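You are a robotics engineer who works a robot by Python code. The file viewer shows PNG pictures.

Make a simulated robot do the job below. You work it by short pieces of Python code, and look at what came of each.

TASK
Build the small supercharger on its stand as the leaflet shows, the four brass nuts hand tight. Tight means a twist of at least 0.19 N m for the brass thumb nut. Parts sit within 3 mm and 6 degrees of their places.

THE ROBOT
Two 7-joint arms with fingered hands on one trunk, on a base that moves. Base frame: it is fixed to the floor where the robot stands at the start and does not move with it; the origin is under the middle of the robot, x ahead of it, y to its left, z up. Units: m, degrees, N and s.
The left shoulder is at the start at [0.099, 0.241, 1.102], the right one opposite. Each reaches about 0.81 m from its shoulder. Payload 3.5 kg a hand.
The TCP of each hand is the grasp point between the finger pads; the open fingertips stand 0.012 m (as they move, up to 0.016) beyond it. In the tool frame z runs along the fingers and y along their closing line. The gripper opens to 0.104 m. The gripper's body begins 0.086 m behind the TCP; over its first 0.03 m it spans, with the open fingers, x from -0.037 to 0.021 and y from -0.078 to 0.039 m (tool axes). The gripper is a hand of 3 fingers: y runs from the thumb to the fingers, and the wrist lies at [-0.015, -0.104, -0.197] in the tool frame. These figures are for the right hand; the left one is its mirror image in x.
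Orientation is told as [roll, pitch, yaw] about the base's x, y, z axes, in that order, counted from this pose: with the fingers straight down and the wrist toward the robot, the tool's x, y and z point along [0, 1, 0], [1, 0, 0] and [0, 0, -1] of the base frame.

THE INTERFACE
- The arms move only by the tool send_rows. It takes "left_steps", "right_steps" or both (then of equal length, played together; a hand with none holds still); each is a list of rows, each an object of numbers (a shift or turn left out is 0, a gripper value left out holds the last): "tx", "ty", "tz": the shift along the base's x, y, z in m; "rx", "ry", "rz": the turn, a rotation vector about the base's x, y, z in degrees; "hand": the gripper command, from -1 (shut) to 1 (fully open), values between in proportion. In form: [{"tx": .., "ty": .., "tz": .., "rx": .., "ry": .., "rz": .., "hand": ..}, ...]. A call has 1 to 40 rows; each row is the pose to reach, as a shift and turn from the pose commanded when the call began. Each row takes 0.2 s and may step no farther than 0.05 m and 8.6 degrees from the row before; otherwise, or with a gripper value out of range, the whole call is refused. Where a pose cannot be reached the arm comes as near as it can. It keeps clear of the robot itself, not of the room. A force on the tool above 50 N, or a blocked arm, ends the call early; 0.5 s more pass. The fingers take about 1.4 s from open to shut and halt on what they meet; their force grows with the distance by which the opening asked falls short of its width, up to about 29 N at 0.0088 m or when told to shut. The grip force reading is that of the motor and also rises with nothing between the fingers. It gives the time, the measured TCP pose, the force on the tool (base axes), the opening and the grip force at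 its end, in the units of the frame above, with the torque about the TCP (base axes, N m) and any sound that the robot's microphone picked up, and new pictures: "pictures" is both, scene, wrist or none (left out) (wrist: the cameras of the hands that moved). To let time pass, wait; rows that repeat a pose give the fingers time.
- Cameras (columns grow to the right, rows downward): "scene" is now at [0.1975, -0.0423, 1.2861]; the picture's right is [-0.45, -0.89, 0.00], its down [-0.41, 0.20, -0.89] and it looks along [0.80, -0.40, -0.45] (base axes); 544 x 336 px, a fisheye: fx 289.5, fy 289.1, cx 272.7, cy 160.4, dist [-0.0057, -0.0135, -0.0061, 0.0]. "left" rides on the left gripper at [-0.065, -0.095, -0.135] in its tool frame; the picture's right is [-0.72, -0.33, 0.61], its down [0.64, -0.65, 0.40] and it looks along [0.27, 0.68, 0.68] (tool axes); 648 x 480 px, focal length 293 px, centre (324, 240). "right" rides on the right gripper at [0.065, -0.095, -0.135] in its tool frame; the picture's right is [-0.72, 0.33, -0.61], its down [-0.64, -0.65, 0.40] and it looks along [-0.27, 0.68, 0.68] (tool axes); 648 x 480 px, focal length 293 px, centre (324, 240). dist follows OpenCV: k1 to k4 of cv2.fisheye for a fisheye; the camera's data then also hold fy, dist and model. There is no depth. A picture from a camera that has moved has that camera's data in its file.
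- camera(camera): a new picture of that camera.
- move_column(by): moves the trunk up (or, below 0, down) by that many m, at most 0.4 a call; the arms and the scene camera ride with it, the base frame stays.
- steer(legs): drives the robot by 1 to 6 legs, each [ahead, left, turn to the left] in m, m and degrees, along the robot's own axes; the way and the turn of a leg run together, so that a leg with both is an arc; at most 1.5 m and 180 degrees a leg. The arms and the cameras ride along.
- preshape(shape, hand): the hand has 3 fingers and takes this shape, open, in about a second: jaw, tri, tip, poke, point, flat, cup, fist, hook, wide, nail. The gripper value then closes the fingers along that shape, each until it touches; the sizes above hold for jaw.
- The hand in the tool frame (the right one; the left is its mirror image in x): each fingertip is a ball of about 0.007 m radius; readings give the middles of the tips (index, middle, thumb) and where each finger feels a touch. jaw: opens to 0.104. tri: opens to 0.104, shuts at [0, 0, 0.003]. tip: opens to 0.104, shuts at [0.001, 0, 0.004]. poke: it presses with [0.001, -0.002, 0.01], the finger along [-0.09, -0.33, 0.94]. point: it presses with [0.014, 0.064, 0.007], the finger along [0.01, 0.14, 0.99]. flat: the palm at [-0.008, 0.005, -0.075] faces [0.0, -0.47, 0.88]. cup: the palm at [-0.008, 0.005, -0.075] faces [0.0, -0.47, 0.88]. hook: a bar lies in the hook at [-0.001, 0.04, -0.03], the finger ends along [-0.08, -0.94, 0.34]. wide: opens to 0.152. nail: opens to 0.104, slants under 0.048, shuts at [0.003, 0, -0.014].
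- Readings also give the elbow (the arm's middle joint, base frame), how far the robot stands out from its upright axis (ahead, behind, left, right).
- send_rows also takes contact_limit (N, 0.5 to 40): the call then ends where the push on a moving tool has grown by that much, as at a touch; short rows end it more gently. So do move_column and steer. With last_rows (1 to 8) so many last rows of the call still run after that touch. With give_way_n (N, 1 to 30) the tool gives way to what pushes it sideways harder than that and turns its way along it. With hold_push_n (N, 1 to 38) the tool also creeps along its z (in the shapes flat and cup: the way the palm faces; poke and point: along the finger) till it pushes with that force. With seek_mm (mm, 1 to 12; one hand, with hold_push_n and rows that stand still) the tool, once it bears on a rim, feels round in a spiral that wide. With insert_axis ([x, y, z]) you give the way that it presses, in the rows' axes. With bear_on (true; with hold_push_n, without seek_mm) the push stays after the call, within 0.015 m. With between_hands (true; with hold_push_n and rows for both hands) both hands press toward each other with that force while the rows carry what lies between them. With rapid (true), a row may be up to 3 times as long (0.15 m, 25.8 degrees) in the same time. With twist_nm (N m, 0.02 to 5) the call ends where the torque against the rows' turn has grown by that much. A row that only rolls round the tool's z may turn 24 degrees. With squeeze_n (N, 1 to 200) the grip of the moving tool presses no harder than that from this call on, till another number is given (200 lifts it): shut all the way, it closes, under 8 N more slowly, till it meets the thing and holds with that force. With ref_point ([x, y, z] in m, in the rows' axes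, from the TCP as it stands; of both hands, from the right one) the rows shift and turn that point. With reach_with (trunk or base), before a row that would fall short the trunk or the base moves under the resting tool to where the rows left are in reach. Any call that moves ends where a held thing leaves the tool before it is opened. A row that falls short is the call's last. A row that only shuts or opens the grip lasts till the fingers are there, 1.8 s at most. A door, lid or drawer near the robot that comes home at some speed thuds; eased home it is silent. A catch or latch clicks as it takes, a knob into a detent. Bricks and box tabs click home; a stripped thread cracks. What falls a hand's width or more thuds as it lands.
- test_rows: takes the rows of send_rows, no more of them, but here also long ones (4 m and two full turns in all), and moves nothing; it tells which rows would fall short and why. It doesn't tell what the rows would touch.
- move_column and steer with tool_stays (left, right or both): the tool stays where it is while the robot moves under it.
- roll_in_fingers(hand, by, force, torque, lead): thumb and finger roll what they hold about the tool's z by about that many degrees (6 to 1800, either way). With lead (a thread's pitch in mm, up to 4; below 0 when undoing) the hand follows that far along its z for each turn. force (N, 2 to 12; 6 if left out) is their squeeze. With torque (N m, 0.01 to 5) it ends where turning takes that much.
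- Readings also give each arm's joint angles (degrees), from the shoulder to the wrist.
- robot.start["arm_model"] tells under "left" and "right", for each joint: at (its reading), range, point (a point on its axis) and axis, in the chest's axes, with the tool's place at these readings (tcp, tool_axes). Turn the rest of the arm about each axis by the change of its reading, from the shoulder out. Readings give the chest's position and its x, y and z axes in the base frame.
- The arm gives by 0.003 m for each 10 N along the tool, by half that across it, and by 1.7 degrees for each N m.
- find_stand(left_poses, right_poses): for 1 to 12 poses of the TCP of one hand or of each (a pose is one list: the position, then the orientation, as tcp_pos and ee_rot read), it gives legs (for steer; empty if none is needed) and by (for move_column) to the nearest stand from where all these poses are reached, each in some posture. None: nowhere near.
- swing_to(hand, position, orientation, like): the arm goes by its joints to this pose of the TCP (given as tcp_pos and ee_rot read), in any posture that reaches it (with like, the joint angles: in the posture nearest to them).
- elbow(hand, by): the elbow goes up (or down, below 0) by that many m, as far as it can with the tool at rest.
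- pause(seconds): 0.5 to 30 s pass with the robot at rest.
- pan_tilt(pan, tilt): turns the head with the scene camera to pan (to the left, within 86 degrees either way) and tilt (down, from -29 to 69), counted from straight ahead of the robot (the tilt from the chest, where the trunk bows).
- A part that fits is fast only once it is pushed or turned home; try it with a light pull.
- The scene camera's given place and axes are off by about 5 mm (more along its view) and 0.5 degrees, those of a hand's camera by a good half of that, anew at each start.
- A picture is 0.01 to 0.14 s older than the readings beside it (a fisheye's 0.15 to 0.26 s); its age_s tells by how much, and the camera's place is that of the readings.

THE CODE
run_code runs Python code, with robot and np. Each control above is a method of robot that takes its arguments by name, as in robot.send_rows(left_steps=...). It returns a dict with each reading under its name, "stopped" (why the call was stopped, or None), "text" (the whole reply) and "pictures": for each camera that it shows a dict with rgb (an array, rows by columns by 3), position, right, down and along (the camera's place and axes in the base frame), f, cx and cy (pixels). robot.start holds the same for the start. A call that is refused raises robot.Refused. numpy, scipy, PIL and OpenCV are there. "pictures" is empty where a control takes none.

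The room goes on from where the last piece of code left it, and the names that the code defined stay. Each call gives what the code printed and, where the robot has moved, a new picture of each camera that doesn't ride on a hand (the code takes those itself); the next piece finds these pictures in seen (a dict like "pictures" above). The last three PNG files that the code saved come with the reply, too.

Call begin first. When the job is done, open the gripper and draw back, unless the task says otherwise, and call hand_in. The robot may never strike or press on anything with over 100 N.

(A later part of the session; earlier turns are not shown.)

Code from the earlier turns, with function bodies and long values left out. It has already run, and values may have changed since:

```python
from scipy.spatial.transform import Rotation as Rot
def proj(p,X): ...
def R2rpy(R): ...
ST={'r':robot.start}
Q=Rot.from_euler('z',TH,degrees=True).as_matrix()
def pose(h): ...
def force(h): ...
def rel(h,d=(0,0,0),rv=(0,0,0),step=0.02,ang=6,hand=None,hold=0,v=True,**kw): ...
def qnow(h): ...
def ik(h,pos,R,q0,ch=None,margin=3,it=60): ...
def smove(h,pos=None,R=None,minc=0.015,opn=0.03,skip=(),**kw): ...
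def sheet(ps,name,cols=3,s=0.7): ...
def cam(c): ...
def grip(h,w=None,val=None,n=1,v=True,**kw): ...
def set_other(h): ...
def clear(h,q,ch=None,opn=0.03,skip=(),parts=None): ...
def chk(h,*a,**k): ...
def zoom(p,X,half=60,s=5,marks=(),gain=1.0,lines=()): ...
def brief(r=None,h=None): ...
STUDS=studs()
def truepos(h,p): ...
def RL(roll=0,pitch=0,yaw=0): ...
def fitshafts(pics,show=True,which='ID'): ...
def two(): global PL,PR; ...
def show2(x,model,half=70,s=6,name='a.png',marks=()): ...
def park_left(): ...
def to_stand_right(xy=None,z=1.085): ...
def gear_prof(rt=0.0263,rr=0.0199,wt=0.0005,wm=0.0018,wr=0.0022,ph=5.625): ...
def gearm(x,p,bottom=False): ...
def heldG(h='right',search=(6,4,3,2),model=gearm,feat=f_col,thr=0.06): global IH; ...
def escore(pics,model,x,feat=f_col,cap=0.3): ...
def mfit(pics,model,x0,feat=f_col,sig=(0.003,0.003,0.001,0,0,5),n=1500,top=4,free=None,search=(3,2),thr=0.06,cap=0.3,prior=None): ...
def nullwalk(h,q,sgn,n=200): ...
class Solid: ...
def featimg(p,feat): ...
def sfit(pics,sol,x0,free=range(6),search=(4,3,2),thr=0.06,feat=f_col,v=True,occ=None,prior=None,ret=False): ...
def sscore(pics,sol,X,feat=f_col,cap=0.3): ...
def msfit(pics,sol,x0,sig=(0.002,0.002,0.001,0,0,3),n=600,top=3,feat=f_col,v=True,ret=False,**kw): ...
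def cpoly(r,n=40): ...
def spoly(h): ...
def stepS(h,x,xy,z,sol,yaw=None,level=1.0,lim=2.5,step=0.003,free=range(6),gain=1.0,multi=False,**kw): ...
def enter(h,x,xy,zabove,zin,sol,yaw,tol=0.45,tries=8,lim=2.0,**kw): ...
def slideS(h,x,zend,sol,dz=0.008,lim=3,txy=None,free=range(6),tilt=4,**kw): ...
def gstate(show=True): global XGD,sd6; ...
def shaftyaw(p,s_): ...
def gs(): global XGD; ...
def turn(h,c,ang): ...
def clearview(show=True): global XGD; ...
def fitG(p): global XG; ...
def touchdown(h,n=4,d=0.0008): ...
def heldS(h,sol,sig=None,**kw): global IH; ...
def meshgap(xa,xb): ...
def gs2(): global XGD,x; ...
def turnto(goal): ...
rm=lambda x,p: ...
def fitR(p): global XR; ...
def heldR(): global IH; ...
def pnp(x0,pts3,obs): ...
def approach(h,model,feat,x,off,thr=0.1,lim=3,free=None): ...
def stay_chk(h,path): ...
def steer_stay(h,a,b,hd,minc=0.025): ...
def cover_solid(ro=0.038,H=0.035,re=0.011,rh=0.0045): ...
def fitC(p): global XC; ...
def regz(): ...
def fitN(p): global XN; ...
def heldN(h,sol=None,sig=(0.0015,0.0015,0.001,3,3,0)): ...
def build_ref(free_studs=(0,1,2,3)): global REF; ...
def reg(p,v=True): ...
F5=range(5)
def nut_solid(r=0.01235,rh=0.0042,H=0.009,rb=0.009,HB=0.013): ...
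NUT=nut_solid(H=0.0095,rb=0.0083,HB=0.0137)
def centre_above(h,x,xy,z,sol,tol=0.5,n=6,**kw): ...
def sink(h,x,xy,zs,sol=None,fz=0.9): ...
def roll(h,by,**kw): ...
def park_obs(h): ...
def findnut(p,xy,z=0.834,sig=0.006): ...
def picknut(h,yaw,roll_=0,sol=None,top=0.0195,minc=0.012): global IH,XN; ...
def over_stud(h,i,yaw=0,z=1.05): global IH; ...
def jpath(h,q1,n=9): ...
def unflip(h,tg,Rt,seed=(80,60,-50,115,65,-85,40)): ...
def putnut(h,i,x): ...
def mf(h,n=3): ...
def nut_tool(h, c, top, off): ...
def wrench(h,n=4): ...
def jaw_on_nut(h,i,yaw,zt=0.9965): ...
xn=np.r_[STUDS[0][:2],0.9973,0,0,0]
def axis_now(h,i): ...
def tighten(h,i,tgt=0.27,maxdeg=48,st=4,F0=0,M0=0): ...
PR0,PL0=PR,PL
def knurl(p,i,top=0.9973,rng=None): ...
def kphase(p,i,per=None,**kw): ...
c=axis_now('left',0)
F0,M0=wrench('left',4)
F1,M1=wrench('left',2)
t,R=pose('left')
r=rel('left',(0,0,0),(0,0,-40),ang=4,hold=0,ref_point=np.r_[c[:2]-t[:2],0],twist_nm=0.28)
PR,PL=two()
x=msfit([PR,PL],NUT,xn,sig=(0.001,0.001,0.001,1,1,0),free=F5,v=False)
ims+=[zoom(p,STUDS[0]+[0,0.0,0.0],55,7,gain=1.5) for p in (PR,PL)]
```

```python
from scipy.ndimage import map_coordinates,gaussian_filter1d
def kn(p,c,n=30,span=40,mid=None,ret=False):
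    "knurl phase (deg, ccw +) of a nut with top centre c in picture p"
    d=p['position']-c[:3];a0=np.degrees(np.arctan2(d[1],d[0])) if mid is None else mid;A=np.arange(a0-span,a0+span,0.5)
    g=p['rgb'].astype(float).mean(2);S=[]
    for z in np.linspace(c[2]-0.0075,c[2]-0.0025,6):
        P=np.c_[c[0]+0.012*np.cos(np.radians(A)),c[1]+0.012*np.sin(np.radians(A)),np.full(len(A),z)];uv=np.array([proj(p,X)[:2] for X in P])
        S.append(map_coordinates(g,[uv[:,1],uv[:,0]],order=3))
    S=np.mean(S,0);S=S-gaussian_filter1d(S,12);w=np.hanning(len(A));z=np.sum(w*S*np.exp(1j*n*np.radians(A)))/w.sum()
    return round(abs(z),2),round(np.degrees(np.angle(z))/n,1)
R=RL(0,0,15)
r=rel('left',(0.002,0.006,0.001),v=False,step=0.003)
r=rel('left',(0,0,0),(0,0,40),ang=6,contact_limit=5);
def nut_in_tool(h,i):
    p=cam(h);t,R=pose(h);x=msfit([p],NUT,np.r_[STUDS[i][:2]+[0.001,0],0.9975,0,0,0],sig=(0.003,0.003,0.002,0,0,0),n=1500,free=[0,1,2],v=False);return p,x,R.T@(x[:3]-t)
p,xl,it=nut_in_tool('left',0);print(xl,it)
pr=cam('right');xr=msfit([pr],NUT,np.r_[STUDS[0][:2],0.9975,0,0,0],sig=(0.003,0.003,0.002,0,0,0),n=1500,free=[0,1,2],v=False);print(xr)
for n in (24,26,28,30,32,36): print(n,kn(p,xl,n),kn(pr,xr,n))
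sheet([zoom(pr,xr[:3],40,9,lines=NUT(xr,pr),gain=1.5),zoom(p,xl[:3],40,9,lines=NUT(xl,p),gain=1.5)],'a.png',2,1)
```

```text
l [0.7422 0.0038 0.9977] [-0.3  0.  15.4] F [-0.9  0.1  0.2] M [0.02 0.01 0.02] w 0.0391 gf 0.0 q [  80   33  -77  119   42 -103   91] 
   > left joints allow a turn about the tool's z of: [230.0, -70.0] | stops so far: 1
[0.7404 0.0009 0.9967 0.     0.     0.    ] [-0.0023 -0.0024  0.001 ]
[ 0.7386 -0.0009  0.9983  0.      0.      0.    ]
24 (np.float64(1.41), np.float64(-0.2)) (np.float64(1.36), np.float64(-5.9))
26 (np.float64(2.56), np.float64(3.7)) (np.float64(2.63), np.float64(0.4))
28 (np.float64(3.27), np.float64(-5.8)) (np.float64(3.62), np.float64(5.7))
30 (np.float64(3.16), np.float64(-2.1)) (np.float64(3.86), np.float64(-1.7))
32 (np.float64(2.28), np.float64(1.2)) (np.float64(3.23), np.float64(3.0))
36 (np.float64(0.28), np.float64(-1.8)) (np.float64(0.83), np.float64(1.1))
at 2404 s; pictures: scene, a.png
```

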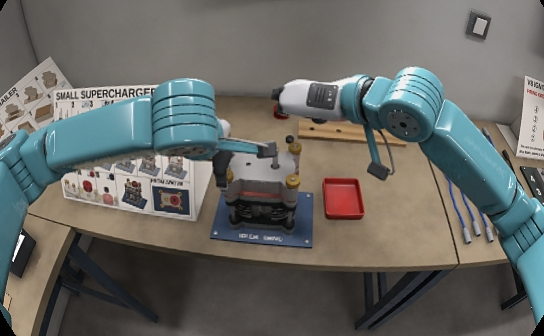

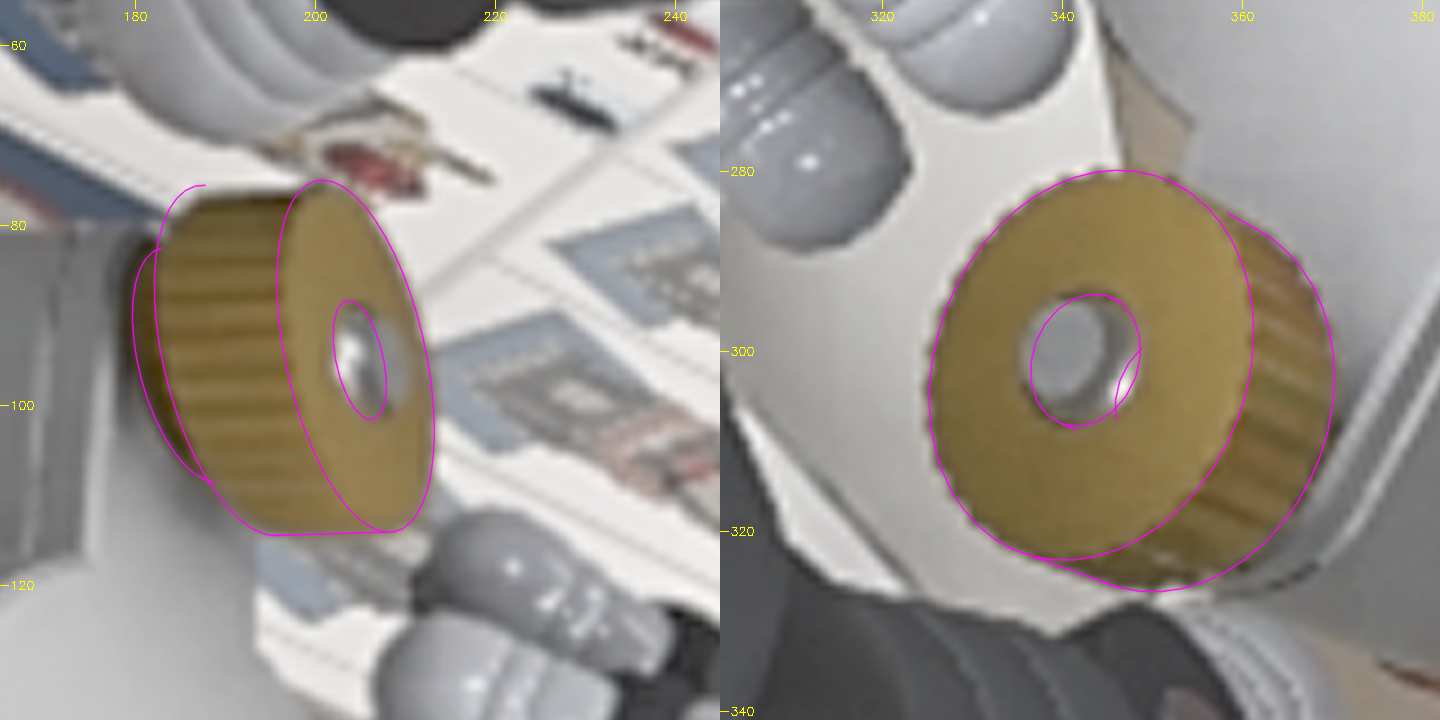

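```python
def centre_nut(h,i,want,n=4,tol=0.0007):
    for k in range(n):
        p,x,it=nut_in_tool(h,i);d=pose(h)[1]@(it-np.array(want));print('  in tool',(it*1000).round(1))
        if np.abs(d).max()<tol:break
        rel(h,d*0.85,step=0.003,hold=1,v=False)
    return p,x,it
p,xl,it=centre_nut('left',0,(0.0015,-0.002,-0.0008))
F0,M0=wrench('left',4);print('open',kn(cam('right'),xr))
grip('left',val=-1,n=2,squeeze_n=16);F1,M1=wrench('left',2);print(F1-F0,M1-M0,kn(cam('right'),xr))
def tstep(h,st,off,F0,M0,nw=2,hold=0,**kw):
    t,R=pose(h);ro=R@np.r_[off[:2],0]
    r=rel(h,(0,0,0),(0,0,-st),ang=kw.pop('ang',3),hold=hold,ref_point=ro,v=False,**kw)
    Fa=force(h)-F0;Ma=Q.T@np.array(r[h+'_moment'])-M0;Mza=Ma[2]+np.cross(-ro,Fa)[2]
    F,M=wrench(h,nw);F=F-F0;M=M-M0;Mz=M[2]+np.cross(-ro,F)[2];t,R=pose(h)
    print(round(R2rpy(R)[2],1),t,'Mz %.3f %.3f'%(Mza,Mz),F.round(1),ST['r'][h+'_width'],ST['r'][h+'_finger_force'],np.round(np.array(ST['r'][h+'_fingertips'])[:,:2]*1000,1).tolist(),end=' ')
    return Mz,F,r
for k in range(6):
    Mz,F,r=tstep('left',3,it,F0,M0);print(kn(cam('right'),xr))
    if Mz>0.27 or np.linalg.norm(F)>6:break
```

```text
in tool [-2.4 -2.5  0.9]
  in tool [-0.8 -2.3  1. ]
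  in tool [ 1.6 -3.2 -1.7]
  in tool [ 2.8 -0.1 -0.7]
open (np.float64(3.76), np.float64(-2.2))
w 0.0148 gf 11.4 tips [[-0.0053, 0.0123, 0.004], [0.0111, 0.0092, 0.0037], [-0.0009, -0.0203, 0.0027]] {'left_touch': [[-0.0037, 0.0081, 0.0042], [0.0062, 0.0056, 0.0035], [0.0011, -0.015, 0.0028]]}
[-0.279  -1.7103 -0.9   ] [-0.0255 -0.0106  0.0225] (np.float64(3.11), np.float64(-2.9))
12.3 [0.7429 0.0013 0.9955] Mz 0.022 0.054 [-0.7 -2.  -0.4] 0.013 16.2 [[-7.2, 10.6], [11.3, 7.7], [-0.9, -20.0]] (np.float64(3.84), np.float64(-2.0))
9.4 [0.7431 0.0007 0.9956] Mz 0.064 0.051 [ 0.1 -2.5  0.2] 0.0127 16.0 [[-5.8, 11.3], [11.0, 8.4], [-0.9, -20.0]] (np.float64(3.13), np.float64(-2.5))
6.6 [0.7425 0.002  0.9953] Mz 0.131 0.095 [ 1.6 -2.4 -0.2] 0.0128 16.3 [[-5.9, 11.9], [11.0, 8.4], [-0.9, -20.0]] (np.float64(3.64), np.float64(-3.5))
3.4 [0.7426 0.0017 0.9953] Mz 0.140 0.189 [ 1.  -3.3 -0.9] 0.0128 15.7 [[-5.9, 11.9], [11.0, 8.4], [-0.9, -20.0]] (np.float64(3.02), np.float64(-5.8))
0.7 [0.7421 0.0005 0.9962] Mz 0.178 0.197 [ 0.3 -3.6 -0.8] 0.0127 15.6 [[-5.9, 11.9], [10.1, 9.2], [-0.1, -19.8]] (np.float64(3.4), np.float64(2.5))
-2.6 [ 0.7425 -0.0002  0.9959] Mz 0.213 0.193 [ 2.3 -3.3  0. ] 0.0127 16.3 [[-5.9, 11.9], [10.1, 9.2], [1.1, -19.1]] (np.float64(3.41), np.float64(2.8))
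at 2418 s; pictures: scene
```

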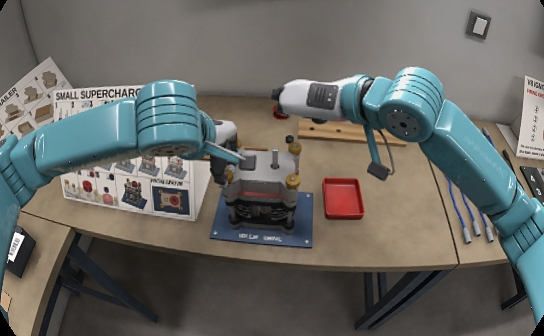

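```python
def tstep(h,st,off,F0,M0,nw=2,hold=0,shift=(0,0,0),**kw):
    t,R=pose(h);ro=R@np.r_[off[:2],0]
    r=rel(h,shift,(0,0,-st),ang=kw.pop('ang',3),hold=hold,ref_point=ro,v=False,**kw)
    Fa=force(h)-F0;Ma=Q.T@np.array(r[h+'_moment'])-M0;Mza=Ma[2]+np.cross(-ro,Fa)[2]
    F,M=wrench(h,nw);F=F-F0;M=M-M0;Mz=M[2]+np.cross(-ro,F)[2];t,R=pose(h)
    print(round(R2rpy(R)[2],1),t,'Mz %.3f %.3f'%(Mza,Mz),F.round(1),ST['r'][h+'_width'],ST['r'][h+'_finger_force'],np.round(np.array(ST['r'][h+'_fingertips'])[:,:2]*1000,1).tolist(),end=' ')
    return (Mz*nw+Mza)/(nw+1),F,r
it=np.array([0.0015,-0.003,0])
for k in range(6):
    Mz,F,r=tstep('left',3,it,F0,M0,shift=np.r_[F[:2]*0.00012,0]);print(kn(cam('right'),xr)[1])
    if Mz>0.27 or np.linalg.norm(F)>7:break
```

```text
-5.3 [ 0.7427 -0.0006  0.9958] Mz 0.183 0.170 [ 0.4 -1.1 -1.5] 0.0127 16.3 [[-5.9, 11.9], [10.1, 9.2], [2.5, -21.0]] -1.2
-8.5 [ 0.7424 -0.0007  0.9959] Mz 0.156 0.160 [ 3.  -2.6 -0.1] 0.0123 15.5 [[-5.9, 11.9], [11.0, 9.8], [1.2, -18.4]] -3.6
-11.5 [ 0.7425 -0.0007  0.9959] Mz 0.180 0.181 [ 0.8 -2.9 -1. ] 0.0123 16.0 [[-5.9, 11.9], [11.2, 9.0], [0.8, -19.9]] -5.7
-14.2 [ 0.7417 -0.0015  0.9961] Mz 0.177 0.156 [ 2.5 -0.5 -0.1] 0.0123 16.0 [[-5.9, 11.9], [11.2, 9.0], [0.8, -19.9]] 3.7
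-17.4 [ 0.7418 -0.0016  0.9959] Mz 0.157 0.145 [-0.3 -0.6 -0.6] 0.0133 15.7 [[-5.9, 11.9], [11.2, 9.0], [0.8, -19.9]] 0.9
-20.5 [ 0.7419 -0.0015  0.9958] Mz 0.208 0.225 [ 0.3  0.8 -1. ] 0.0133 16.6 [[-5.7, 11.4], [11.2, 9.0], [-0.2, -20.0]] -1.0
at 2425 s; pictures: scene
```

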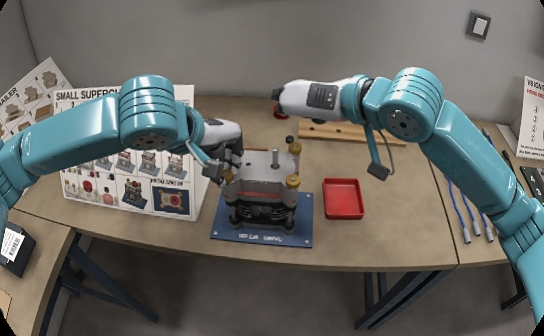

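```python
print(chk('left',None,RL(0,0,-60),0.01,('studs',)))
for k in range(10):
    Mz,F,r=tstep('left',4,it,F0,M0,shift=np.r_[F[:2]*0.00012,0],ang=4);print(kn(cam('right'),xr)[1])
    if Mz>0.27 or np.linalg.norm(F)>7:break
```

```text
((0.053, 'shaft', 'fing'), 0.0001, array([ 82.,  47., -77., 108.,  82., -59.,  -0.]))
-24.4 [ 0.742  -0.0017  0.9962] Mz 0.198 0.198 [-0.3  0.5  0.1] 0.0127 15.4 [[-5.7, 11.4], [11.2, 9.0], [-0.2, -20.0]] -4.0
-28.6 [ 0.7418 -0.0017  0.9963] Mz 0.211 0.218 [-0.1 -2.1 -0.6] 0.0128 15.6 [[-5.7, 12.1], [11.2, 9.0], [-0.2, -20.0]] 4.2
-32.1 [ 0.7422 -0.0019  0.9963] Mz 0.183 0.194 [-0.6 -0.9 -0.8] 0.0129 16.2 [[-6.3, 11.2], [11.2, 9.0], [-0.2, -20.0]] 0.8
-36.4 [ 0.7419 -0.0021  0.9964] Mz 0.207 0.200 [ 1.4 -0.9 -0.1] 0.0129 16.0 [[-6.0, 12.5], [11.2, 9.0], [-0.2, -20.0]] -3.0
-40.2 [ 0.7418 -0.0022  0.9964] Mz 0.216 0.220 [ 0.  -1.9 -0.6] 0.0123 15.8 [[-6.1, 10.9], [11.2, 9.0], [1.4, -20.1]] -3.7
-44.4 [ 0.7416 -0.0024  0.9965] Mz 0.227 0.211 [-0.4 -0.1 -0.1] 0.0123 15.7 [[-6.1, 10.9], [11.2, 9.0], [1.4, -20.1]] 1.7
-48.7 [ 0.7408 -0.0043  0.995 ] Mz 0.141 0.031 [-2.4  1.   0. ] 0.0086 15.5 [[-7.2, 7.5], [10.8, 6.6], [-2.5, -15.3]] 5.2
-52.8 [ 0.7404 -0.0046  0.9947] Mz 0.054 0.028 [-3.3  0.9  0.2] 0.0073 15.8 [[-6.9, 7.5], [10.5, 5.4], [-3.6, -14.9]] 1.2
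-56.5 [ 0.7394 -0.0028  0.9962] Mz 0.146 0.085 [-0.7 -0.1  0.3] 0.0066 15.8 [[-6.5, 7.8], [10.5, 5.4], [-2.5, -15.0]] -0.2
-60.5 [ 0.7389 -0.0027  0.9959] Mz 0.193 0.163 [3.1 1.2 2.1] 0.0069 16.2 [[-6.7, 7.6], [11.6, 5.7], [-1.0, -15.3]] -0.1
at 2439 s; pictures: scene
```

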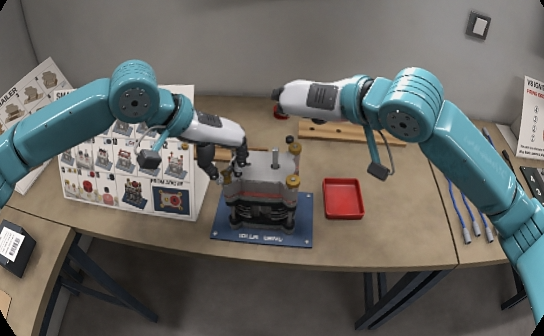

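```python
pr=cam('right');p=cam('left');print(ST['r']['left_fingertips'],ST['r']['left_touch'])
ims=[zoom(pr,xr[:3],45,8,lines=NUT(xr,pr),gain=1.5),zoom(p,xl[:3],45,8,gain=1.5)]
grip('left',0.038)
pr=cam('right');p,xl,it2=nut_in_tool('left',0);print(xl,it2,kn(pr,xr),kn(p,xl))
ims+=[zoom(pr,xr[:3],45,8,lines=NUT(xr,pr),gain=1.5),zoom(p,xl[:3],45,8,lines=NUT(xl,p),gain=1.5)]
sheet(ims,'a.png',2,0.9)
```

```text
[[-0.0067, 0.0076, 0.0036], [0.0116, 0.0057, 0.0031], [-0.001, -0.0153, 0.0031]] [[-0.0055, 0.0066, 0.0036], [0.0086, 0.0053, 0.0052], [-0.0014, -0.0142, 0.0025]]
w 0.0368 gf 0.2 tips [[-0.0063, 0.0258, 0.0039], [0.0109, 0.0257, 0.0043], [-0.0002, -0.0265, 0.0032]] {}
[ 0.7395 -0.0003  1.0003  0.      0.      0.    ] [ 0.0019 -0.0019 -0.006 ] (np.float64(0.72), np.float64(0.9)) (np.float64(2.26), np.float64(-0.0))
at 2440 s; pictures: scene, a.png
```

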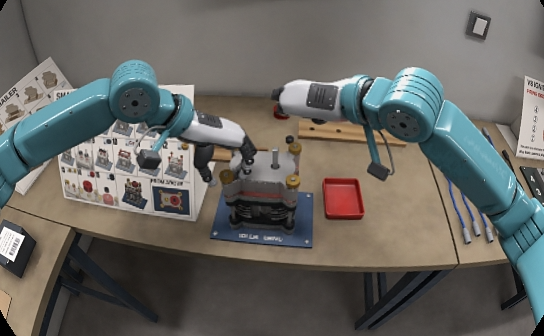

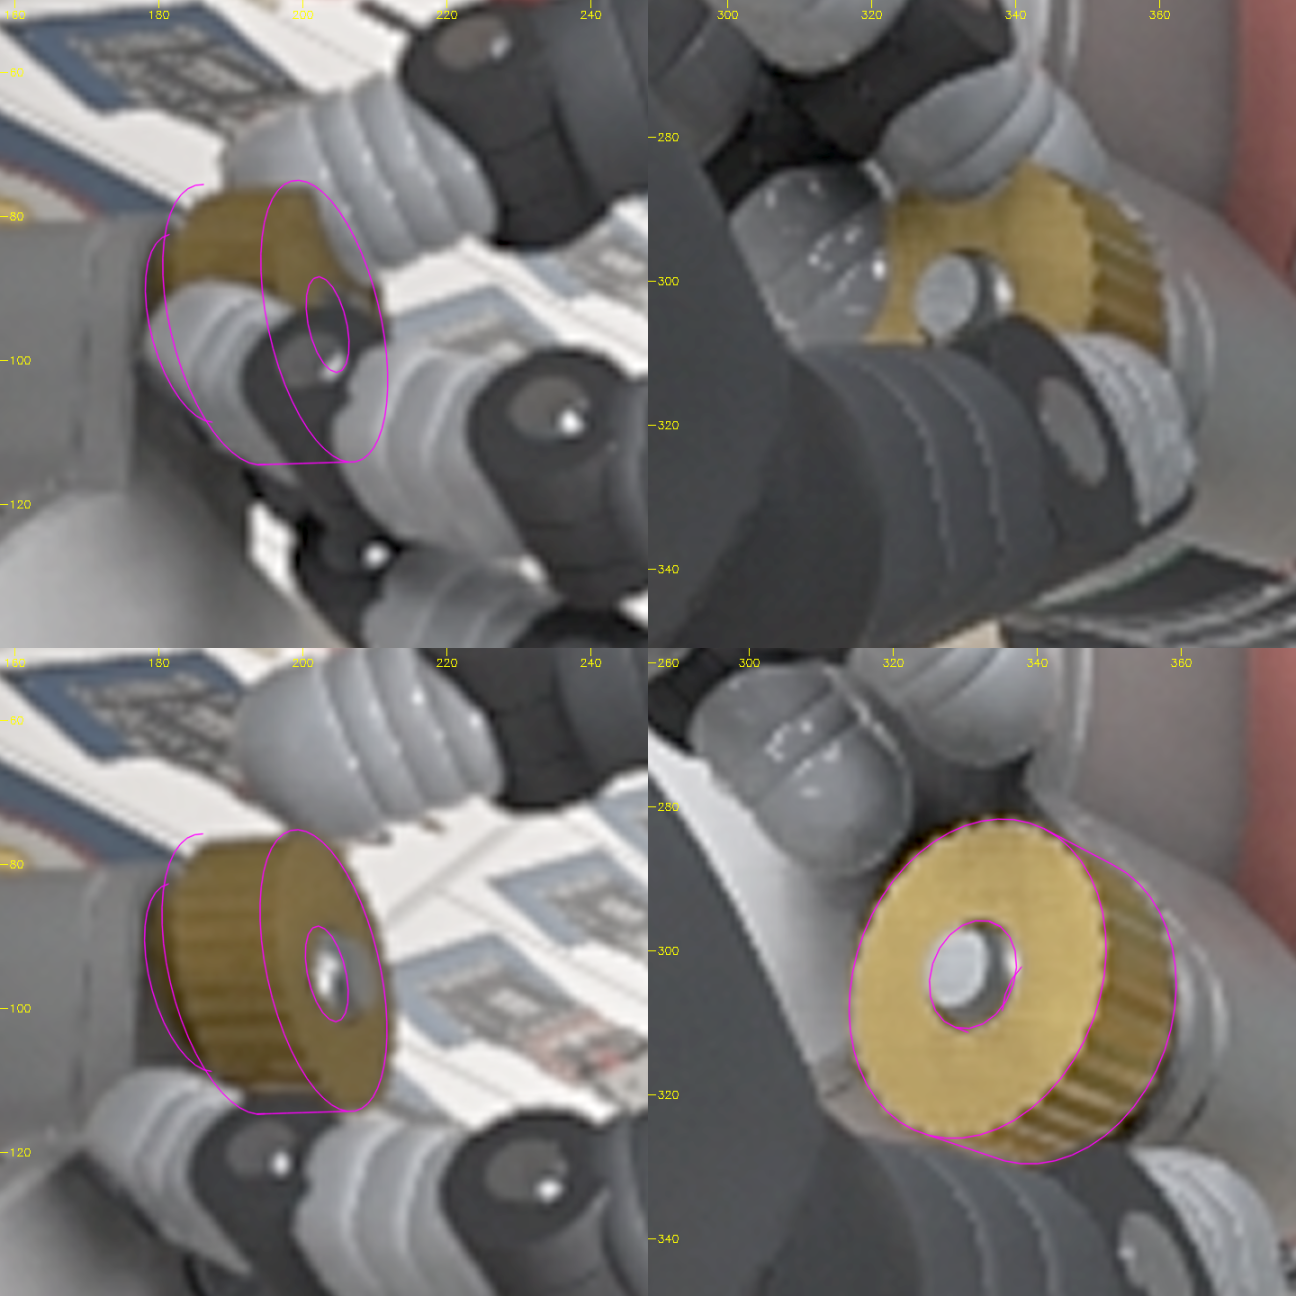

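```python
def centre_nut(h,i,want,n=4,tol=0.0011,top=None):
    for k in range(n):
        p=cam(h);t,R=pose(h)
        x=msfit([p],NUT,np.r_[STUDS[i][:2]+[0.001,0],top or NTOP[h],0,0,0],sig=(0.003,0.003,0,0,0,0),n=1000,free=[0,1],v=False);it=R.T@(x[:3]-t)
        d=R@(it-np.array(want));print('  in tool',(it*1000).round(1))
        if np.abs(d).max()<tol or k==n-1:break
        rel(h,d*0.7,step=0.003,hold=1,v=False)
    return p,x,it
NTOP={'left':0.9978,'right':0.9972}
def tight_pass(h,i,yaw0,deg,sq=17,tgt=0.26,st=5,obs=None):
    s=1 if h=='left' else -1
    y=R2rpy(pose(h)[1])[2]
    if abs(yaw0-y)>3:
        t,R=pose(h);Rt=RL(0,0,yaw0);rel(h,(0,0,0),Rot.from_matrix(Rt@R.T).as_rotvec(degrees=True),ang=6,hold=1,ref_point=R@np.array([0.0015*s,-0.002,0]),v=False,contact_limit=5)
    p,x,it=centre_nut(h,i,(0.0015*s,-0.002,-0.0008))
    F0,M0=wrench(h,5)
    grip(h,val=-1,n=2,squeeze_n=sq);F=force(h)-F0;Ms=[];ws=[]
    def ph():
        if obs is None:return ''
        pr=cam(obs);xr=sfit([pr],NUT,XO,free=[0,1],search=(3,2,1.5),v=False);return kn(pr,xr)
    print(ph())
    for k in range(int(deg/st)):
        Mz,F,r=tstep(h,st,it,F0,M0,nw=2,shift=np.r_[np.clip(F[:2],-5,5)*0.00012,0],ang=5);print(ph());Ms.append(Mz);ws.append(ST['r'][h+'_width'])
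        if np.mean(Ms[-2:])>tgt and len(Ms)>1:print('TIGHT');break
        if np.linalg.norm(F)>8 or ws[-1]<ws[0]-0.004 or r['stopped']:print('slip/force');break
    grip(h,0.038,v=False);print(ph())
    return Ms
XO=xr.copy()
Ms=tight_pass('left',0,15,60,obs='right')
```

```text
in tool [ 0.1  0.8 -2.7]
  in tool [ 1.6 -3.  -1.6]
w 0.0121 gf 17.0 tips [[-0.0072, 0.0099, 0.0051], [0.0118, 0.011, 0.0041], [-0.0005, -0.02, 0.0027]] {'left_touch': [[-0.004, 0.007, 0.0055], [0.0085, 0.0072, 0.004], [0.0018, -0.0163, 0.0029]]}
(np.float64(3.63), np.float64(-4.7))
9.9 [ 0.7443 -0.0033  0.9962] Mz 0.108 0.063 [ 1.7 -2.8  0.6] 0.0115 17.1 [[-7.5, 6.9], [12.7, 9.9], [-3.5, -18.4]] (np.float64(0.22), np.float64(-3.6))
5.1 [ 0.7442 -0.0035  0.9963] Mz 0.202 0.194 [ 1.  -4.  -0.2] 0.0114 17.0 [[-7.5, 6.9], [11.7, 10.1], [-3.5, -18.4]] (np.float64(2.36), np.float64(-3.3))
-0.1 [ 0.7443 -0.0069  0.9961] Mz 0.262 0.139 [ 1.5 -7.8  0.3] 0.0113 17.0 [[-5.2, 5.9], [10.5, 11.7], [0.1, -19.5]] (np.float64(1.44), np.float64(-0.1))
-4.8 [ 0.7439 -0.0085  0.9957] Mz 0.133 0.175 [-1.  -9.8  0.3] 0.0112 16.9 [[-6.1, 4.7], [10.5, 11.7], [0.1, -19.5]] (np.float64(0.52), np.float64(2.1))
slip/force
(np.float64(2.74), np.float64(1.3))
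at 2455 s; pictures: scene
```

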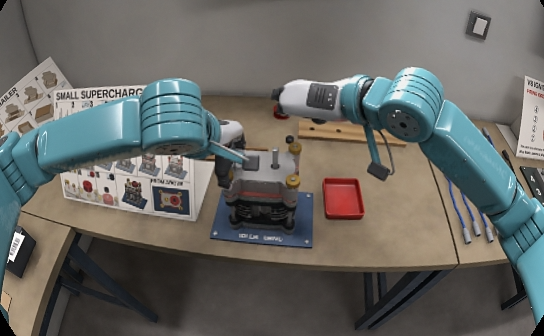

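```python
def tight_pass(h,i,yaw0,deg,sq=16,tgt=0.26,st=4,obs=None,wx=-0.0005,dy=0.003):
    s=1 if h=='left' else -1
    y=R2rpy(pose(h)[1])[2]
    if abs(yaw0-y)>3:
        t,R=pose(h);Rt=RL(0,0,yaw0);rel(h,(0,0,0),Rot.from_matrix(Rt@R.T).as_rotvec(degrees=True),ang=6,hold=1,ref_point=R@np.array([0.0,-0.002,0]),v=False,contact_limit=5)
    p,x,it=centre_nut(h,i,(wx*s,-0.0025,-0.0008))
    F0,M0=wrench(h,5)
    grip(h,val=-1,n=2,squeeze_n=sq);F=force(h)-F0;Ms=[];ws=[]
    def ph():
        if obs is None:return ''
        pr=cam(obs);xr=sfit([pr],NUT,XO,free=[0,1],search=(3,2,1.5),v=False);a,b=kn(pr,xr);return f'{b} ({a})'
    print(ph())
    for k in range(int(deg/st)):
        R=pose(h)[1];T=np.array(ST['r'][h+'_fingertips']);e=np.clip(dy-(T[0,1]-T[1,1]),-0.003,0.003)
        sh=R[:,0]*s*e*0.3+R[:,1]*np.clip(F@R[:,1],-5,5)*0.00012;sh[2]=0
        Mz,F,r=tstep(h,st,np.array([0.001*s,-0.003,0]),F0,M0,nw=2,shift=sh,ang=5);print(ph());Ms.append(Mz);ws.append(ST['r'][h+'_width'])
        if np.mean(Ms[-2:])>tgt and len(Ms)>1:print('TIGHT');break
        if np.linalg.norm(F)>8 or ws[-1]<ws[0]-0.004 or r['stopped']:print('slip/force');break
    grip(h,0.038,v=False);print(ph())
    return Ms
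r=rel('left',(-0.002,0.007,0.001),v=False,step=0.003)
Ms=tight_pass('left',0,5,60,obs='right')
```

```text
in tool [-3.8 -1.8  0.6]
  in tool [-1.6 -2.3 -2. ]
  in tool [-0.8 -4.2 -0.5]
  in tool [ 0.7 -0.7 -0.6]
w 0.0161 gf 11.5 tips [[-0.0054, 0.0128, 0.0037], [0.0112, 0.0109, 0.0021], [0.0005, -0.0187, 0.003]] {'left_touch': [[-0.0048, 0.0085, 0.004], [0.0074, 0.0063, 0.0037], [-0.0001, -0.0132, 0.0035]]}
2.6 (3.98)
0.7 [ 0.741  -0.0004  0.9971] Mz 0.047 0.049 [ 0.7 -0.3  0.1] 0.0143 15.7 [[-5.4, 12.8], [10.8, 9.9], [-1.7, -19.0]] 3.3 (3.58)
-3.3 [ 0.741  -0.0007  0.9971] Mz 0.081 0.094 [-0.2  1.6 -0.2] 0.0142 16.2 [[-5.4, 12.8], [10.8, 9.9], [-1.7, -19.0]] 2.5 (3.25)
-7.2 [ 0.7406 -0.0012  0.997 ] Mz 0.126 0.101 [-1.3  1.3  0.3] 0.0144 16.0 [[-8.2, 12.2], [10.8, 9.9], [-1.0, -17.8]] 1.8 (2.63)
-11.0 [ 0.7407 -0.0011  0.9969] Mz 0.183 0.147 [-2.5  0.5  0.3] 0.0143 16.3 [[-8.1, 11.6], [10.8, 9.9], [-2.0, -17.6]] 1.1 (2.54)
-15.2 [ 0.742  -0.0008  0.9969] Mz 0.201 0.182 [-2.5 -0.9 -0.3] 0.0141 15.7 [[-6.0, 11.8], [10.8, 9.9], [-2.0, -17.6]] 0.7 (2.91)
-18.7 [ 0.7417 -0.0007  0.9969] Mz 0.225 0.224 [-0.5  0.5 -0.4] 0.0142 16.1 [[-6.0, 11.8], [10.8, 9.9], [-2.0, -17.6]] 0.3 (2.15)
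-23.0 [ 0.7418 -0.0008  0.9965] Mz 0.260 0.217 [-0.8 -2.1 -0.2] 0.0142 15.7 [[-5.8, 12.8], [10.8, 9.9], [-2.0, -17.6]] -4.0 (1.05)
-27.0 [ 0.7419 -0.001   0.9965] Mz 0.262 0.229 [-2.4 -2.  -0. ] 0.0143 15.7 [[-5.1, 12.5], [10.8, 9.9], [-2.0, -17.6]] 6.0 (1.64)
-31.0 [ 0.7418 -0.0007  0.9963] Mz 0.285 0.245 [-1.1 -2.9  2.1] 0.0144 16.1 [[-5.1, 12.5], [10.8, 9.9], [-2.0, -17.6]] 2.7 (1.17)
-34.9 [ 0.7418 -0.0007  0.9965] Mz 0.272 0.248 [-2.7 -2.3 -0. ] 0.0144 16.4 [[-5.1, 12.5], [10.8, 9.9], [-2.0, -17.6]] -2.8 (0.49)
-39.1 [ 0.7406 -0.0017  0.9979] Mz 0.186 0.190 [-1.6 -2.8  0.4] 0.0149 15.8 [[-5.1, 12.5], [10.8, 11.7], [-1.5, -17.9]] 2.7 (0.58)
-43.0 [ 0.7404 -0.0016  0.9979] Mz 0.261 0.225 [-1.7 -5.3  0.1] 0.015 15.6 [[-5.1, 12.5], [10.8, 11.7], [-1.5, -17.9]] -5.8 (0.83)
-47.2 [0.7409 0.0003 0.9983] Mz 0.121 0.068 [ 1.4 -3.2  0.4] 0.0148 16.1 [[-5.1, 12.5], [10.8, 11.2], [6.1, -16.5]] 2.0 (0.62)
-51.0 [0.7426 0.0011 0.9982] Mz 0.056 0.037 [ 3.2 -0.5  0.6] 0.0136 16.4 [[-7.3, 13.6], [9.7, 9.6], [1.6, -16.7]] 4.7 (1.08)
-55.1 [0.743  0.0011 0.9982] Mz 0.081 0.071 [5.2 1.8 0.8] 0.0141 16.4 [[-7.1, 14.2], [10.4, 9.4], [0.6, -18.5]] -1.6 (1.87)
-4.1 (0.22)
at 2484 s; pictures: scene
```

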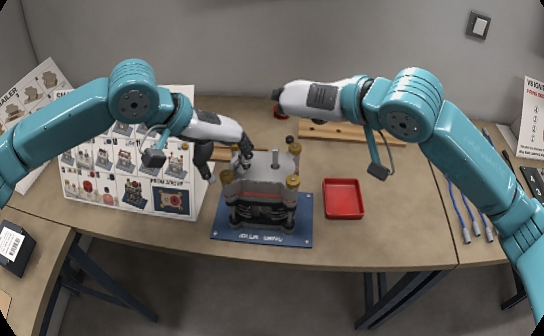

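```python
r=rel('left',(0,0,0.04),step=0.008,contact_limit=4)
for yaw in (20,0,-20,-45):
    R=RL(0,0,yaw);q,e=ik('left',np.r_[STUDS[1][:2],0.997],R,qnow('left'));set_other('left');print(yaw,q.round(),round(e,4),clear('left',q,opn=0.02,skip=('studs',))[:3])
```

```text
l [ 0.7411 -0.0006  1.0382] [ -0.2   0.1 -55.2] F [ 0.6  0.3 -0.1] M [ 0.   -0.04 -0.04] w 0.0375 gf 0.0 q [ 85  47 -72 111  81 -64   7] 
   > left joints allow a turn about the tool's z of: [170.0, -180.0] | stops so far: 1
20 [ 84.  26. -79.  97.  42. -95.  85.] 0.0 [(-0.02, 'other', 'cam'), (0.057, 'shaft', 'thumb'), (0.058, 'leaf', 'fing')]
0 [ 84.  32. -79. 101.  46. -81.  67.] 0.0 [(0.01, 'other', 'cam'), (0.061, 'leaf', 'palm'), (0.068, 'shaft', 'thumb')]
-20 [ 83.  37. -78. 100.  55. -68.  45.] 0.0 [(0.05, 'other', 'cam'), (0.065, 'leaf', 'palm'), (0.078, 'shaft', 'thumb')]
-45 [ 82.  38. -75.  92.  74. -60.   8.] 0.0 [(0.056, 'other', 'palm'), (0.057, 'leaf', 'thumb'), (0.074, 'shaft', 'fing')]
at 2486 s; pictures: scene
```

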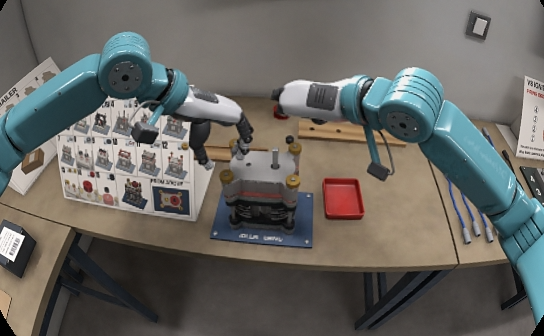

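```python
t,R=pose('right');smove('right',t+[0.085,-0.03,-0.005],R,opn=0.005,minc=0.03)
for yaw in (15,0,-20,-45):
    R=RL(0,0,yaw);q,e=ik('left',np.r_[STUDS[1][:2],0.997],R,qnow('left'));set_other('left');print(yaw,q.round(),round(e,4),clear('left',q,opn=0.02,skip=('studs',))[:3])
p=jaw_on_nut('left',1,5,zt=0.9975)
PR,PL=two();x=msfit([PR,PL],NUT,np.r_[STUDS[1][:2],0.9975,0,0,0],sig=(0.001,0.001,0.001,1,1,0),free=F5,v=False);print(x)
pr=cam('right');XO=msfit([pr],NUT,np.r_[STUDS[1][:2],0.9978,0,0,0],sig=(0.003,0.003,0.0,0,0,0),n=1500,free=[0,1],v=False);print(XO,kn(pr,XO))
sheet([zoom(p,STUDS[1]+[0,0.0,0.0],55,7,lines=NUT(x,p),gain=1.4) for p in (PR,PL)],'a.png',2,1)
```

```text
r [ 0.907  -0.1419  1.0749] [-46.1 -14.5  89.8] F [-0.7 -0.2 -0.4] M [-0.04  0.01  0.  ] w 0.0039 gf 0.0 q [ 70  25 -55  87  65 -42 -51] 
   > right joints allow a turn about the tool's z of: [80.0, -170.0] | stops so far: 1
15 [ 84.  27. -79.  99.  43. -92.  81.] 0.0 [(0.059, 'leaf', 'palm'), (0.06, 'shaft', 'thumb'), (0.064, 'other', 'cam')]
0 [ 84.  32. -79. 101.  46. -81.  67.] 0.0 [(0.061, 'leaf', 'palm'), (0.068, 'shaft', 'thumb'), (0.094, 'other', 'cam')]
-20 [ 83.  37. -78. 100.  55. -68.  45.] 0.0 [(0.065, 'leaf', 'palm'), (0.078, 'shaft', 'thumb'), (0.094, 'other', 'palm')]
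-45 [ 82.  38. -75.  92.  74. -60.   8.] 0.0 [(0.057, 'leaf', 'thumb'), (0.074, 'shaft', 'fing'), (0.088, 'other', 'palm')]
l [ 0.823  -0.004   1.0358] [0.  0.2 5.2] F [ 0.3 -0.   0.1] M [-0.02  0.02 -0.01] w 0.0375 gf 0.1 q [ 88  30 -77 100  49 -88  71] 
   clear [(0.024, 'studs', 'fing'), (0.065, 'shaft', 'thumb')]
  goto err [ 0.4 -0.9  0.4] 1
  goto err [-0.3  0.8  1.2] 2
true [ 0.8241 -0.0019  0.9974] tg [ 0.8233 -0.0023  0.9975] None
[ 0.8234 -0.0006  0.9979 -0.1928  0.3338  0.    ]
[0.8231 0.0001 0.9978 0.     0.     0.    ] (np.float64(0.76), np.float64(4.9))
at 2496 s; pictures: scene, a.png
```

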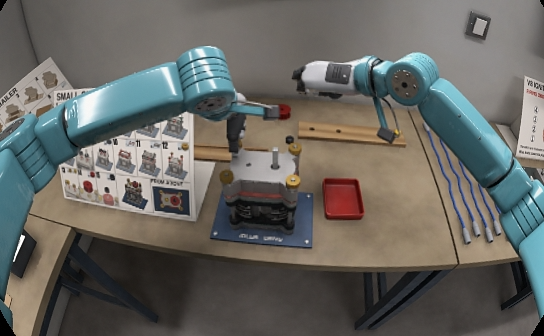

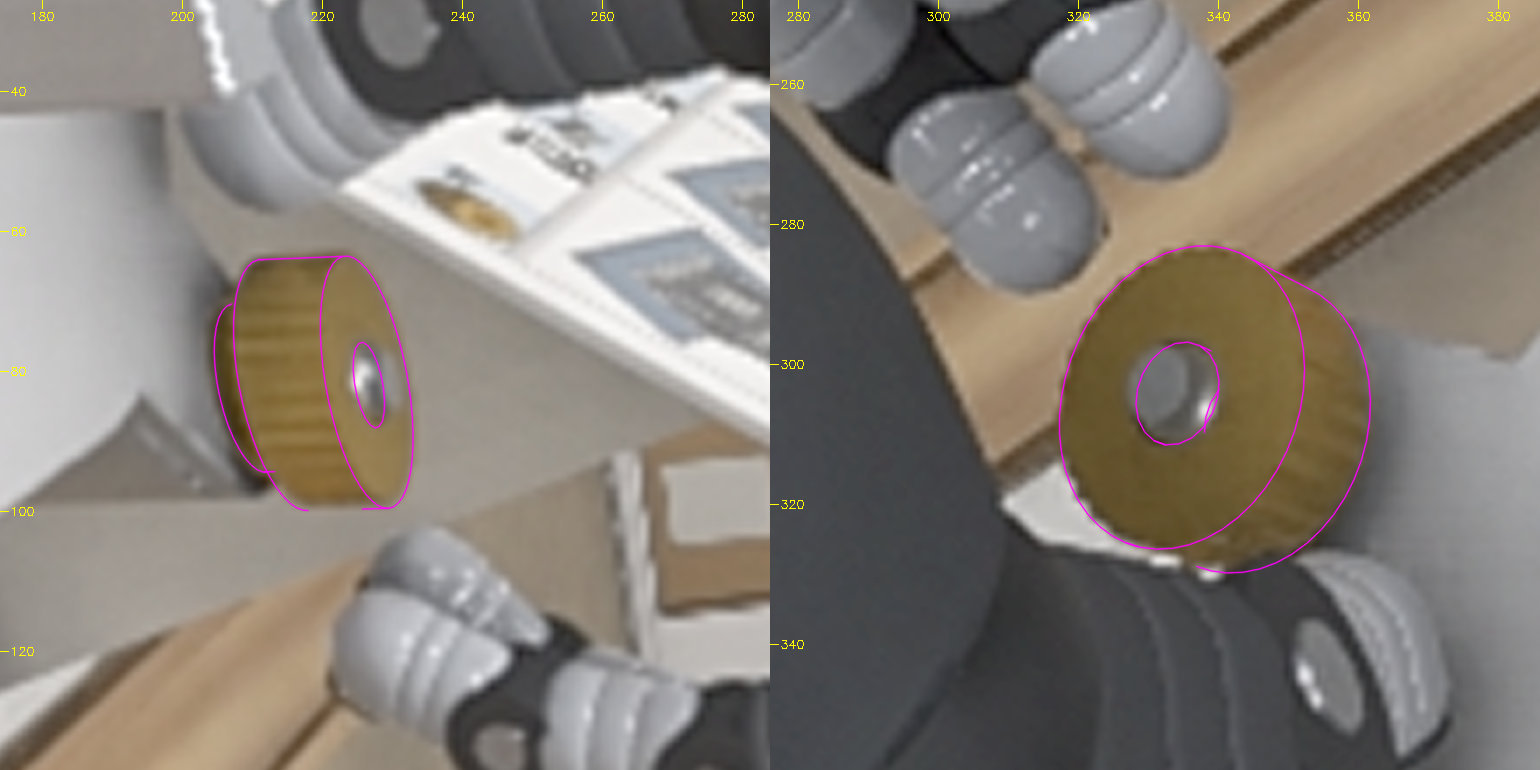

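```python
NTOP['left']=0.9982
Ms=tight_pass('left',1,5,52,obs='right',tgt=0.245)
```

```text
in tool [ 0.2 -1.2 -0.9]
  in tool [ 2.2 -3.1  1.5]
  in tool [-1.  -2.1 -1.9]
  in tool [-0.5 -0.1  0.5]
w 0.0155 gf 9.6 tips [[-0.0057, 0.0155, 0.005], [0.0111, 0.0097, 0.0036], [-0.0006, -0.0179, 0.0028]] {'left_touch': [[-0.0049, 0.0116, 0.0041], [0.0063, 0.0071, 0.003], [0.0003, -0.0131, 0.0027]]}
2.9 (1.32)
1.5 [ 0.8241 -0.0004  0.9987] Mz 0.117 0.080 [-0.2  4.1 -0.7] 0.0134 15.9 [[-5.7, 15.5], [11.1, 9.7], [-1.1, -17.9]] 3.9 (1.38)
-2.6 [ 0.8243 -0.0003  0.9986] Mz 0.111 0.113 [-0.2  5.  -0.4] 0.0134 16.2 [[-5.7, 15.5], [11.1, 9.7], [-1.1, -17.9]] 1.3 (1.85)
-6.5 [ 0.8243 -0.0006  0.9985] Mz 0.140 0.146 [0.6 7.5 0.1] 0.0135 16.0 [[-5.7, 15.5], [11.1, 9.7], [-1.1, -17.9]] -2.4 (2.07)
-10.4 [ 0.8245 -0.0021  0.9969] Mz 0.124 0.143 [-1.3  6.   0.5] 0.013 15.6 [[-6.2, 12.4], [11.1, 8.5], [0.0, -15.7]] -6.0 (2.28)
-14.3 [ 0.8246 -0.0024  0.9969] Mz 0.170 0.152 [-1.9  7.8 -0.6] 0.0124 16.1 [[-6.2, 12.4], [11.1, 8.5], [0.0, -15.7]] 2.1 (3.52)
slip/force
5.8 (2.7)
at 2508 s; pictures: scene
```

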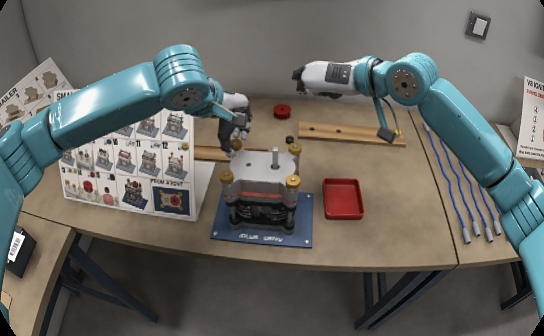

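```python
def tight_pass(h,i,yaw0,deg,sq=16,tgt=0.245,st=4,obs=None,wx=0.0):
    s=1 if h=='left' else -1
    y=R2rpy(pose(h)[1])[2]
    if abs(yaw0-y)>3:
        t,R=pose(h);Rt=RL(0,0,yaw0);rel(h,(0,0,0),Rot.from_matrix(Rt@R.T).as_rotvec(degrees=True),ang=6,hold=1,ref_point=R@np.array([0.0,-0.002,0]),v=False,contact_limit=5)
    p,x,it=centre_nut(h,i,(wx*s,-0.002,-0.0008),n=5,tol=0.0012)
    F0,M0=wrench(h,5)
    grip(h,val=-1,n=2,squeeze_n=sq);F=force(h)-F0;Ms=[];ws=[];res='end'
    def ph():
        if obs is None:return ''
        pr=cam(obs);xr=sfit([pr],NUT,XO,free=[0,1],search=(3,2,1.5),v=False);a,b=kn(pr,xr);return f'{b} ({a})'
    print(ph())
    for k in range(int(deg/st)):
        sh=np.r_[np.clip(F[:2],-4,4)*0.0001,0]
        Mz,F,r=tstep(h,st,it,F0,M0,nw=2,shift=sh,ang=5);print(ph());Ms.append(Mz);ws.append(ST['r'][h+'_width'])
        if np.mean(Ms[-2:])>tgt and len(Ms)>1:res='TIGHT';break
        if np.linalg.norm(F)>8 or ws[-1]<ws[0]-0.004 or r['stopped'] or (len(Ms)>2 and Mz<max(Ms)-0.1):res='slip/force';break
    grip(h,0.038,v=False);print(res,ph())
    return res,Ms
for j in range(2):
    res,Ms=tight_pass('left',1,10,56,obs='right')
    if res=='TIGHT':break
```

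```text
in tool [ 2.7 -1.2 -0.8]
  in tool [ 0.1 -1.  -0. ]
w 0.0101 gf 10.7 tips [[-0.0073, 0.0097, 0.0035], [0.011, 0.0116, 0.0038], [0.001, -0.0154, 0.0028]] {'left_touch': [[-0.0049, 0.0093, 0.0038], [0.0083, 0.0086, 0.0033], [0.0, -0.0119, 0.0031]]}
4.8 (0.56)
5.4 [ 0.8242 -0.0047  0.9983] Mz -0.041 -0.017 [-2. -2. -0.] 0.0083 15.5 [[-5.9, 9.2], [12.3, 10.1], [1.3, -13.1]] 4.3 (0.39)
1.4 [ 0.8234 -0.004   0.9991] Mz -0.012 0.017 [-1.2 -2.7  0.1] 0.0083 15.8 [[-5.9, 9.2], [12.3, 10.1], [0.0, -12.5]] -3.5 (0.58)
-2.9 [ 0.8244 -0.0036  0.9979] Mz 0.018 -0.012 [-2.4 -1.8  0.6] 0.0085 16.0 [[-5.9, 9.2], [11.8, 9.9], [0.0, -12.5]] -5.4 (1.27)
-7.0 [ 0.8245 -0.0031  0.9977] Mz 0.028 0.048 [-3.  -1.9 -0. ] 0.0084 15.8 [[-5.9, 9.2], [12.3, 9.3], [-0.5, -13.5]] 4.9 (1.67)
-10.9 [ 0.8245 -0.0034  0.998 ] Mz 0.059 0.033 [-2.1 -1.7  0. ] 0.0068 15.9 [[-5.8, 9.3], [11.7, 8.7], [-1.6, -13.2]] 3.0 (1.44)
-14.9 [ 0.8236 -0.0026  0.9974] Mz 0.029 0.054 [-2.  -0.7 -0.2] 0.0054 16.2 [[-6.5, 8.9], [10.6, 10.5], [-2.8, -11.8]] 5.5 (1.85)
-18.8 [ 0.8228 -0.0049  0.9991] Mz 0.017 -0.028 [-1.9 -2.8  0.2] 0.0047 16.3 [[-6.0, 8.4], [12.1, 9.2], [-2.8, -13.3]] 4.6 (1.48)
-23.1 [ 0.8222 -0.0055  0.9983] Mz -0.004 -0.029 [-2.7 -3.4  0.5] 0.0045 16.5 [[-5.7, 5.9], [12.1, 9.2], [-4.4, -12.1]] 4.3 (0.43)
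-26.8 [ 0.8233 -0.0058  0.9977] Mz -0.003 0.008 [-2.1 -1.6  0.3] 0.0044 15.8 [[-5.1, 7.0], [12.1, 9.2], [-3.8, -10.9]] -0.1 (0.65)
-30.7 [ 0.8228 -0.0055  0.9974] Mz 0.027 0.037 [-0.3 -2.9 -0. ] 0.0048 15.7 [[-5.1, 7.0], [11.7, 10.2], [-4.3, -10.0]] 4.3 (0.67)
-34.9 [ 0.8219 -0.0073  0.9993] Mz -0.015 -0.009 [-3.4 -2.6 -0.1] 0.0036 16.0 [[-6.2, 3.4], [10.5, 11.1], [-5.5, -10.1]] 0.1 (0.4)
slip/force -4.5 (2.88)
  in tool [1.4 1.6 1.1]
  in tool [ 0.6 -2.  -1.4]
w 0.0168 gf 10.9 tips [[-0.006, 0.0132, 0.0022], [0.0122, 0.0117, 0.0038], [0.0, -0.0179, 0.0024]] {'left_touch': [[-0.0056, 0.0098, 0.0026], [0.01, 0.008, 0.0034], [-0.0008, -0.0129, 0.0011]]}
0.6 (0.65)
6.1 [ 0.8244 -0.0019  0.9964] Mz -0.007 0.048 [1.2 1.2 0.6] 0.0165 10.9 [[-5.7, 14.3], [11.0, 12.0], [0.1, -16.9]] 0.0 (0.16)
2.1 [ 0.8229 -0.0021  0.9971] Mz -0.013 -0.023 [-0.2 -1.3  0.1] 0.0128 15.8 [[-5.9, 9.0], [9.7, 9.4], [-0.3, -13.7]] 4.2 (1.61)
-2.0 [ 0.823  -0.0018  0.9972] Mz 0.049 0.043 [-2.8 -0.2  0.5] 0.0121 15.9 [[-5.8, 9.1], [11.4, 9.3], [-1.7, -12.6]] 4.4 (1.64)
slip/force -3.4 (2.03)
at 2544 s; pictures: scene
```

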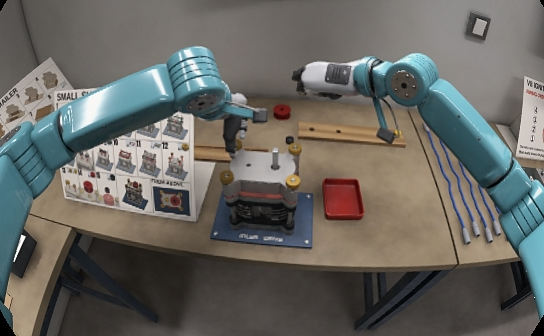

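```python
PR,PL=two();x=msfit([PR,PL],NUT,np.r_[STUDS[1][:2],0.9975,0,0,0],sig=(0.001,0.001,0.001,1,1,0),free=F5,v=False);print(x,truepos('left',PL))
sheet([zoom(p,STUDS[1]+[0,0.0,0.0],45,9,lines=NUT(x,p),gain=1.5) for p in (PR,PL)],'a.png',2,1)
```

```text
[ 0.8235 -0.0005  0.9979  0.1645  0.3313  0.    ] [ 0.8241 -0.0019  0.9974]
at 2544 s; pictures: a.png
```

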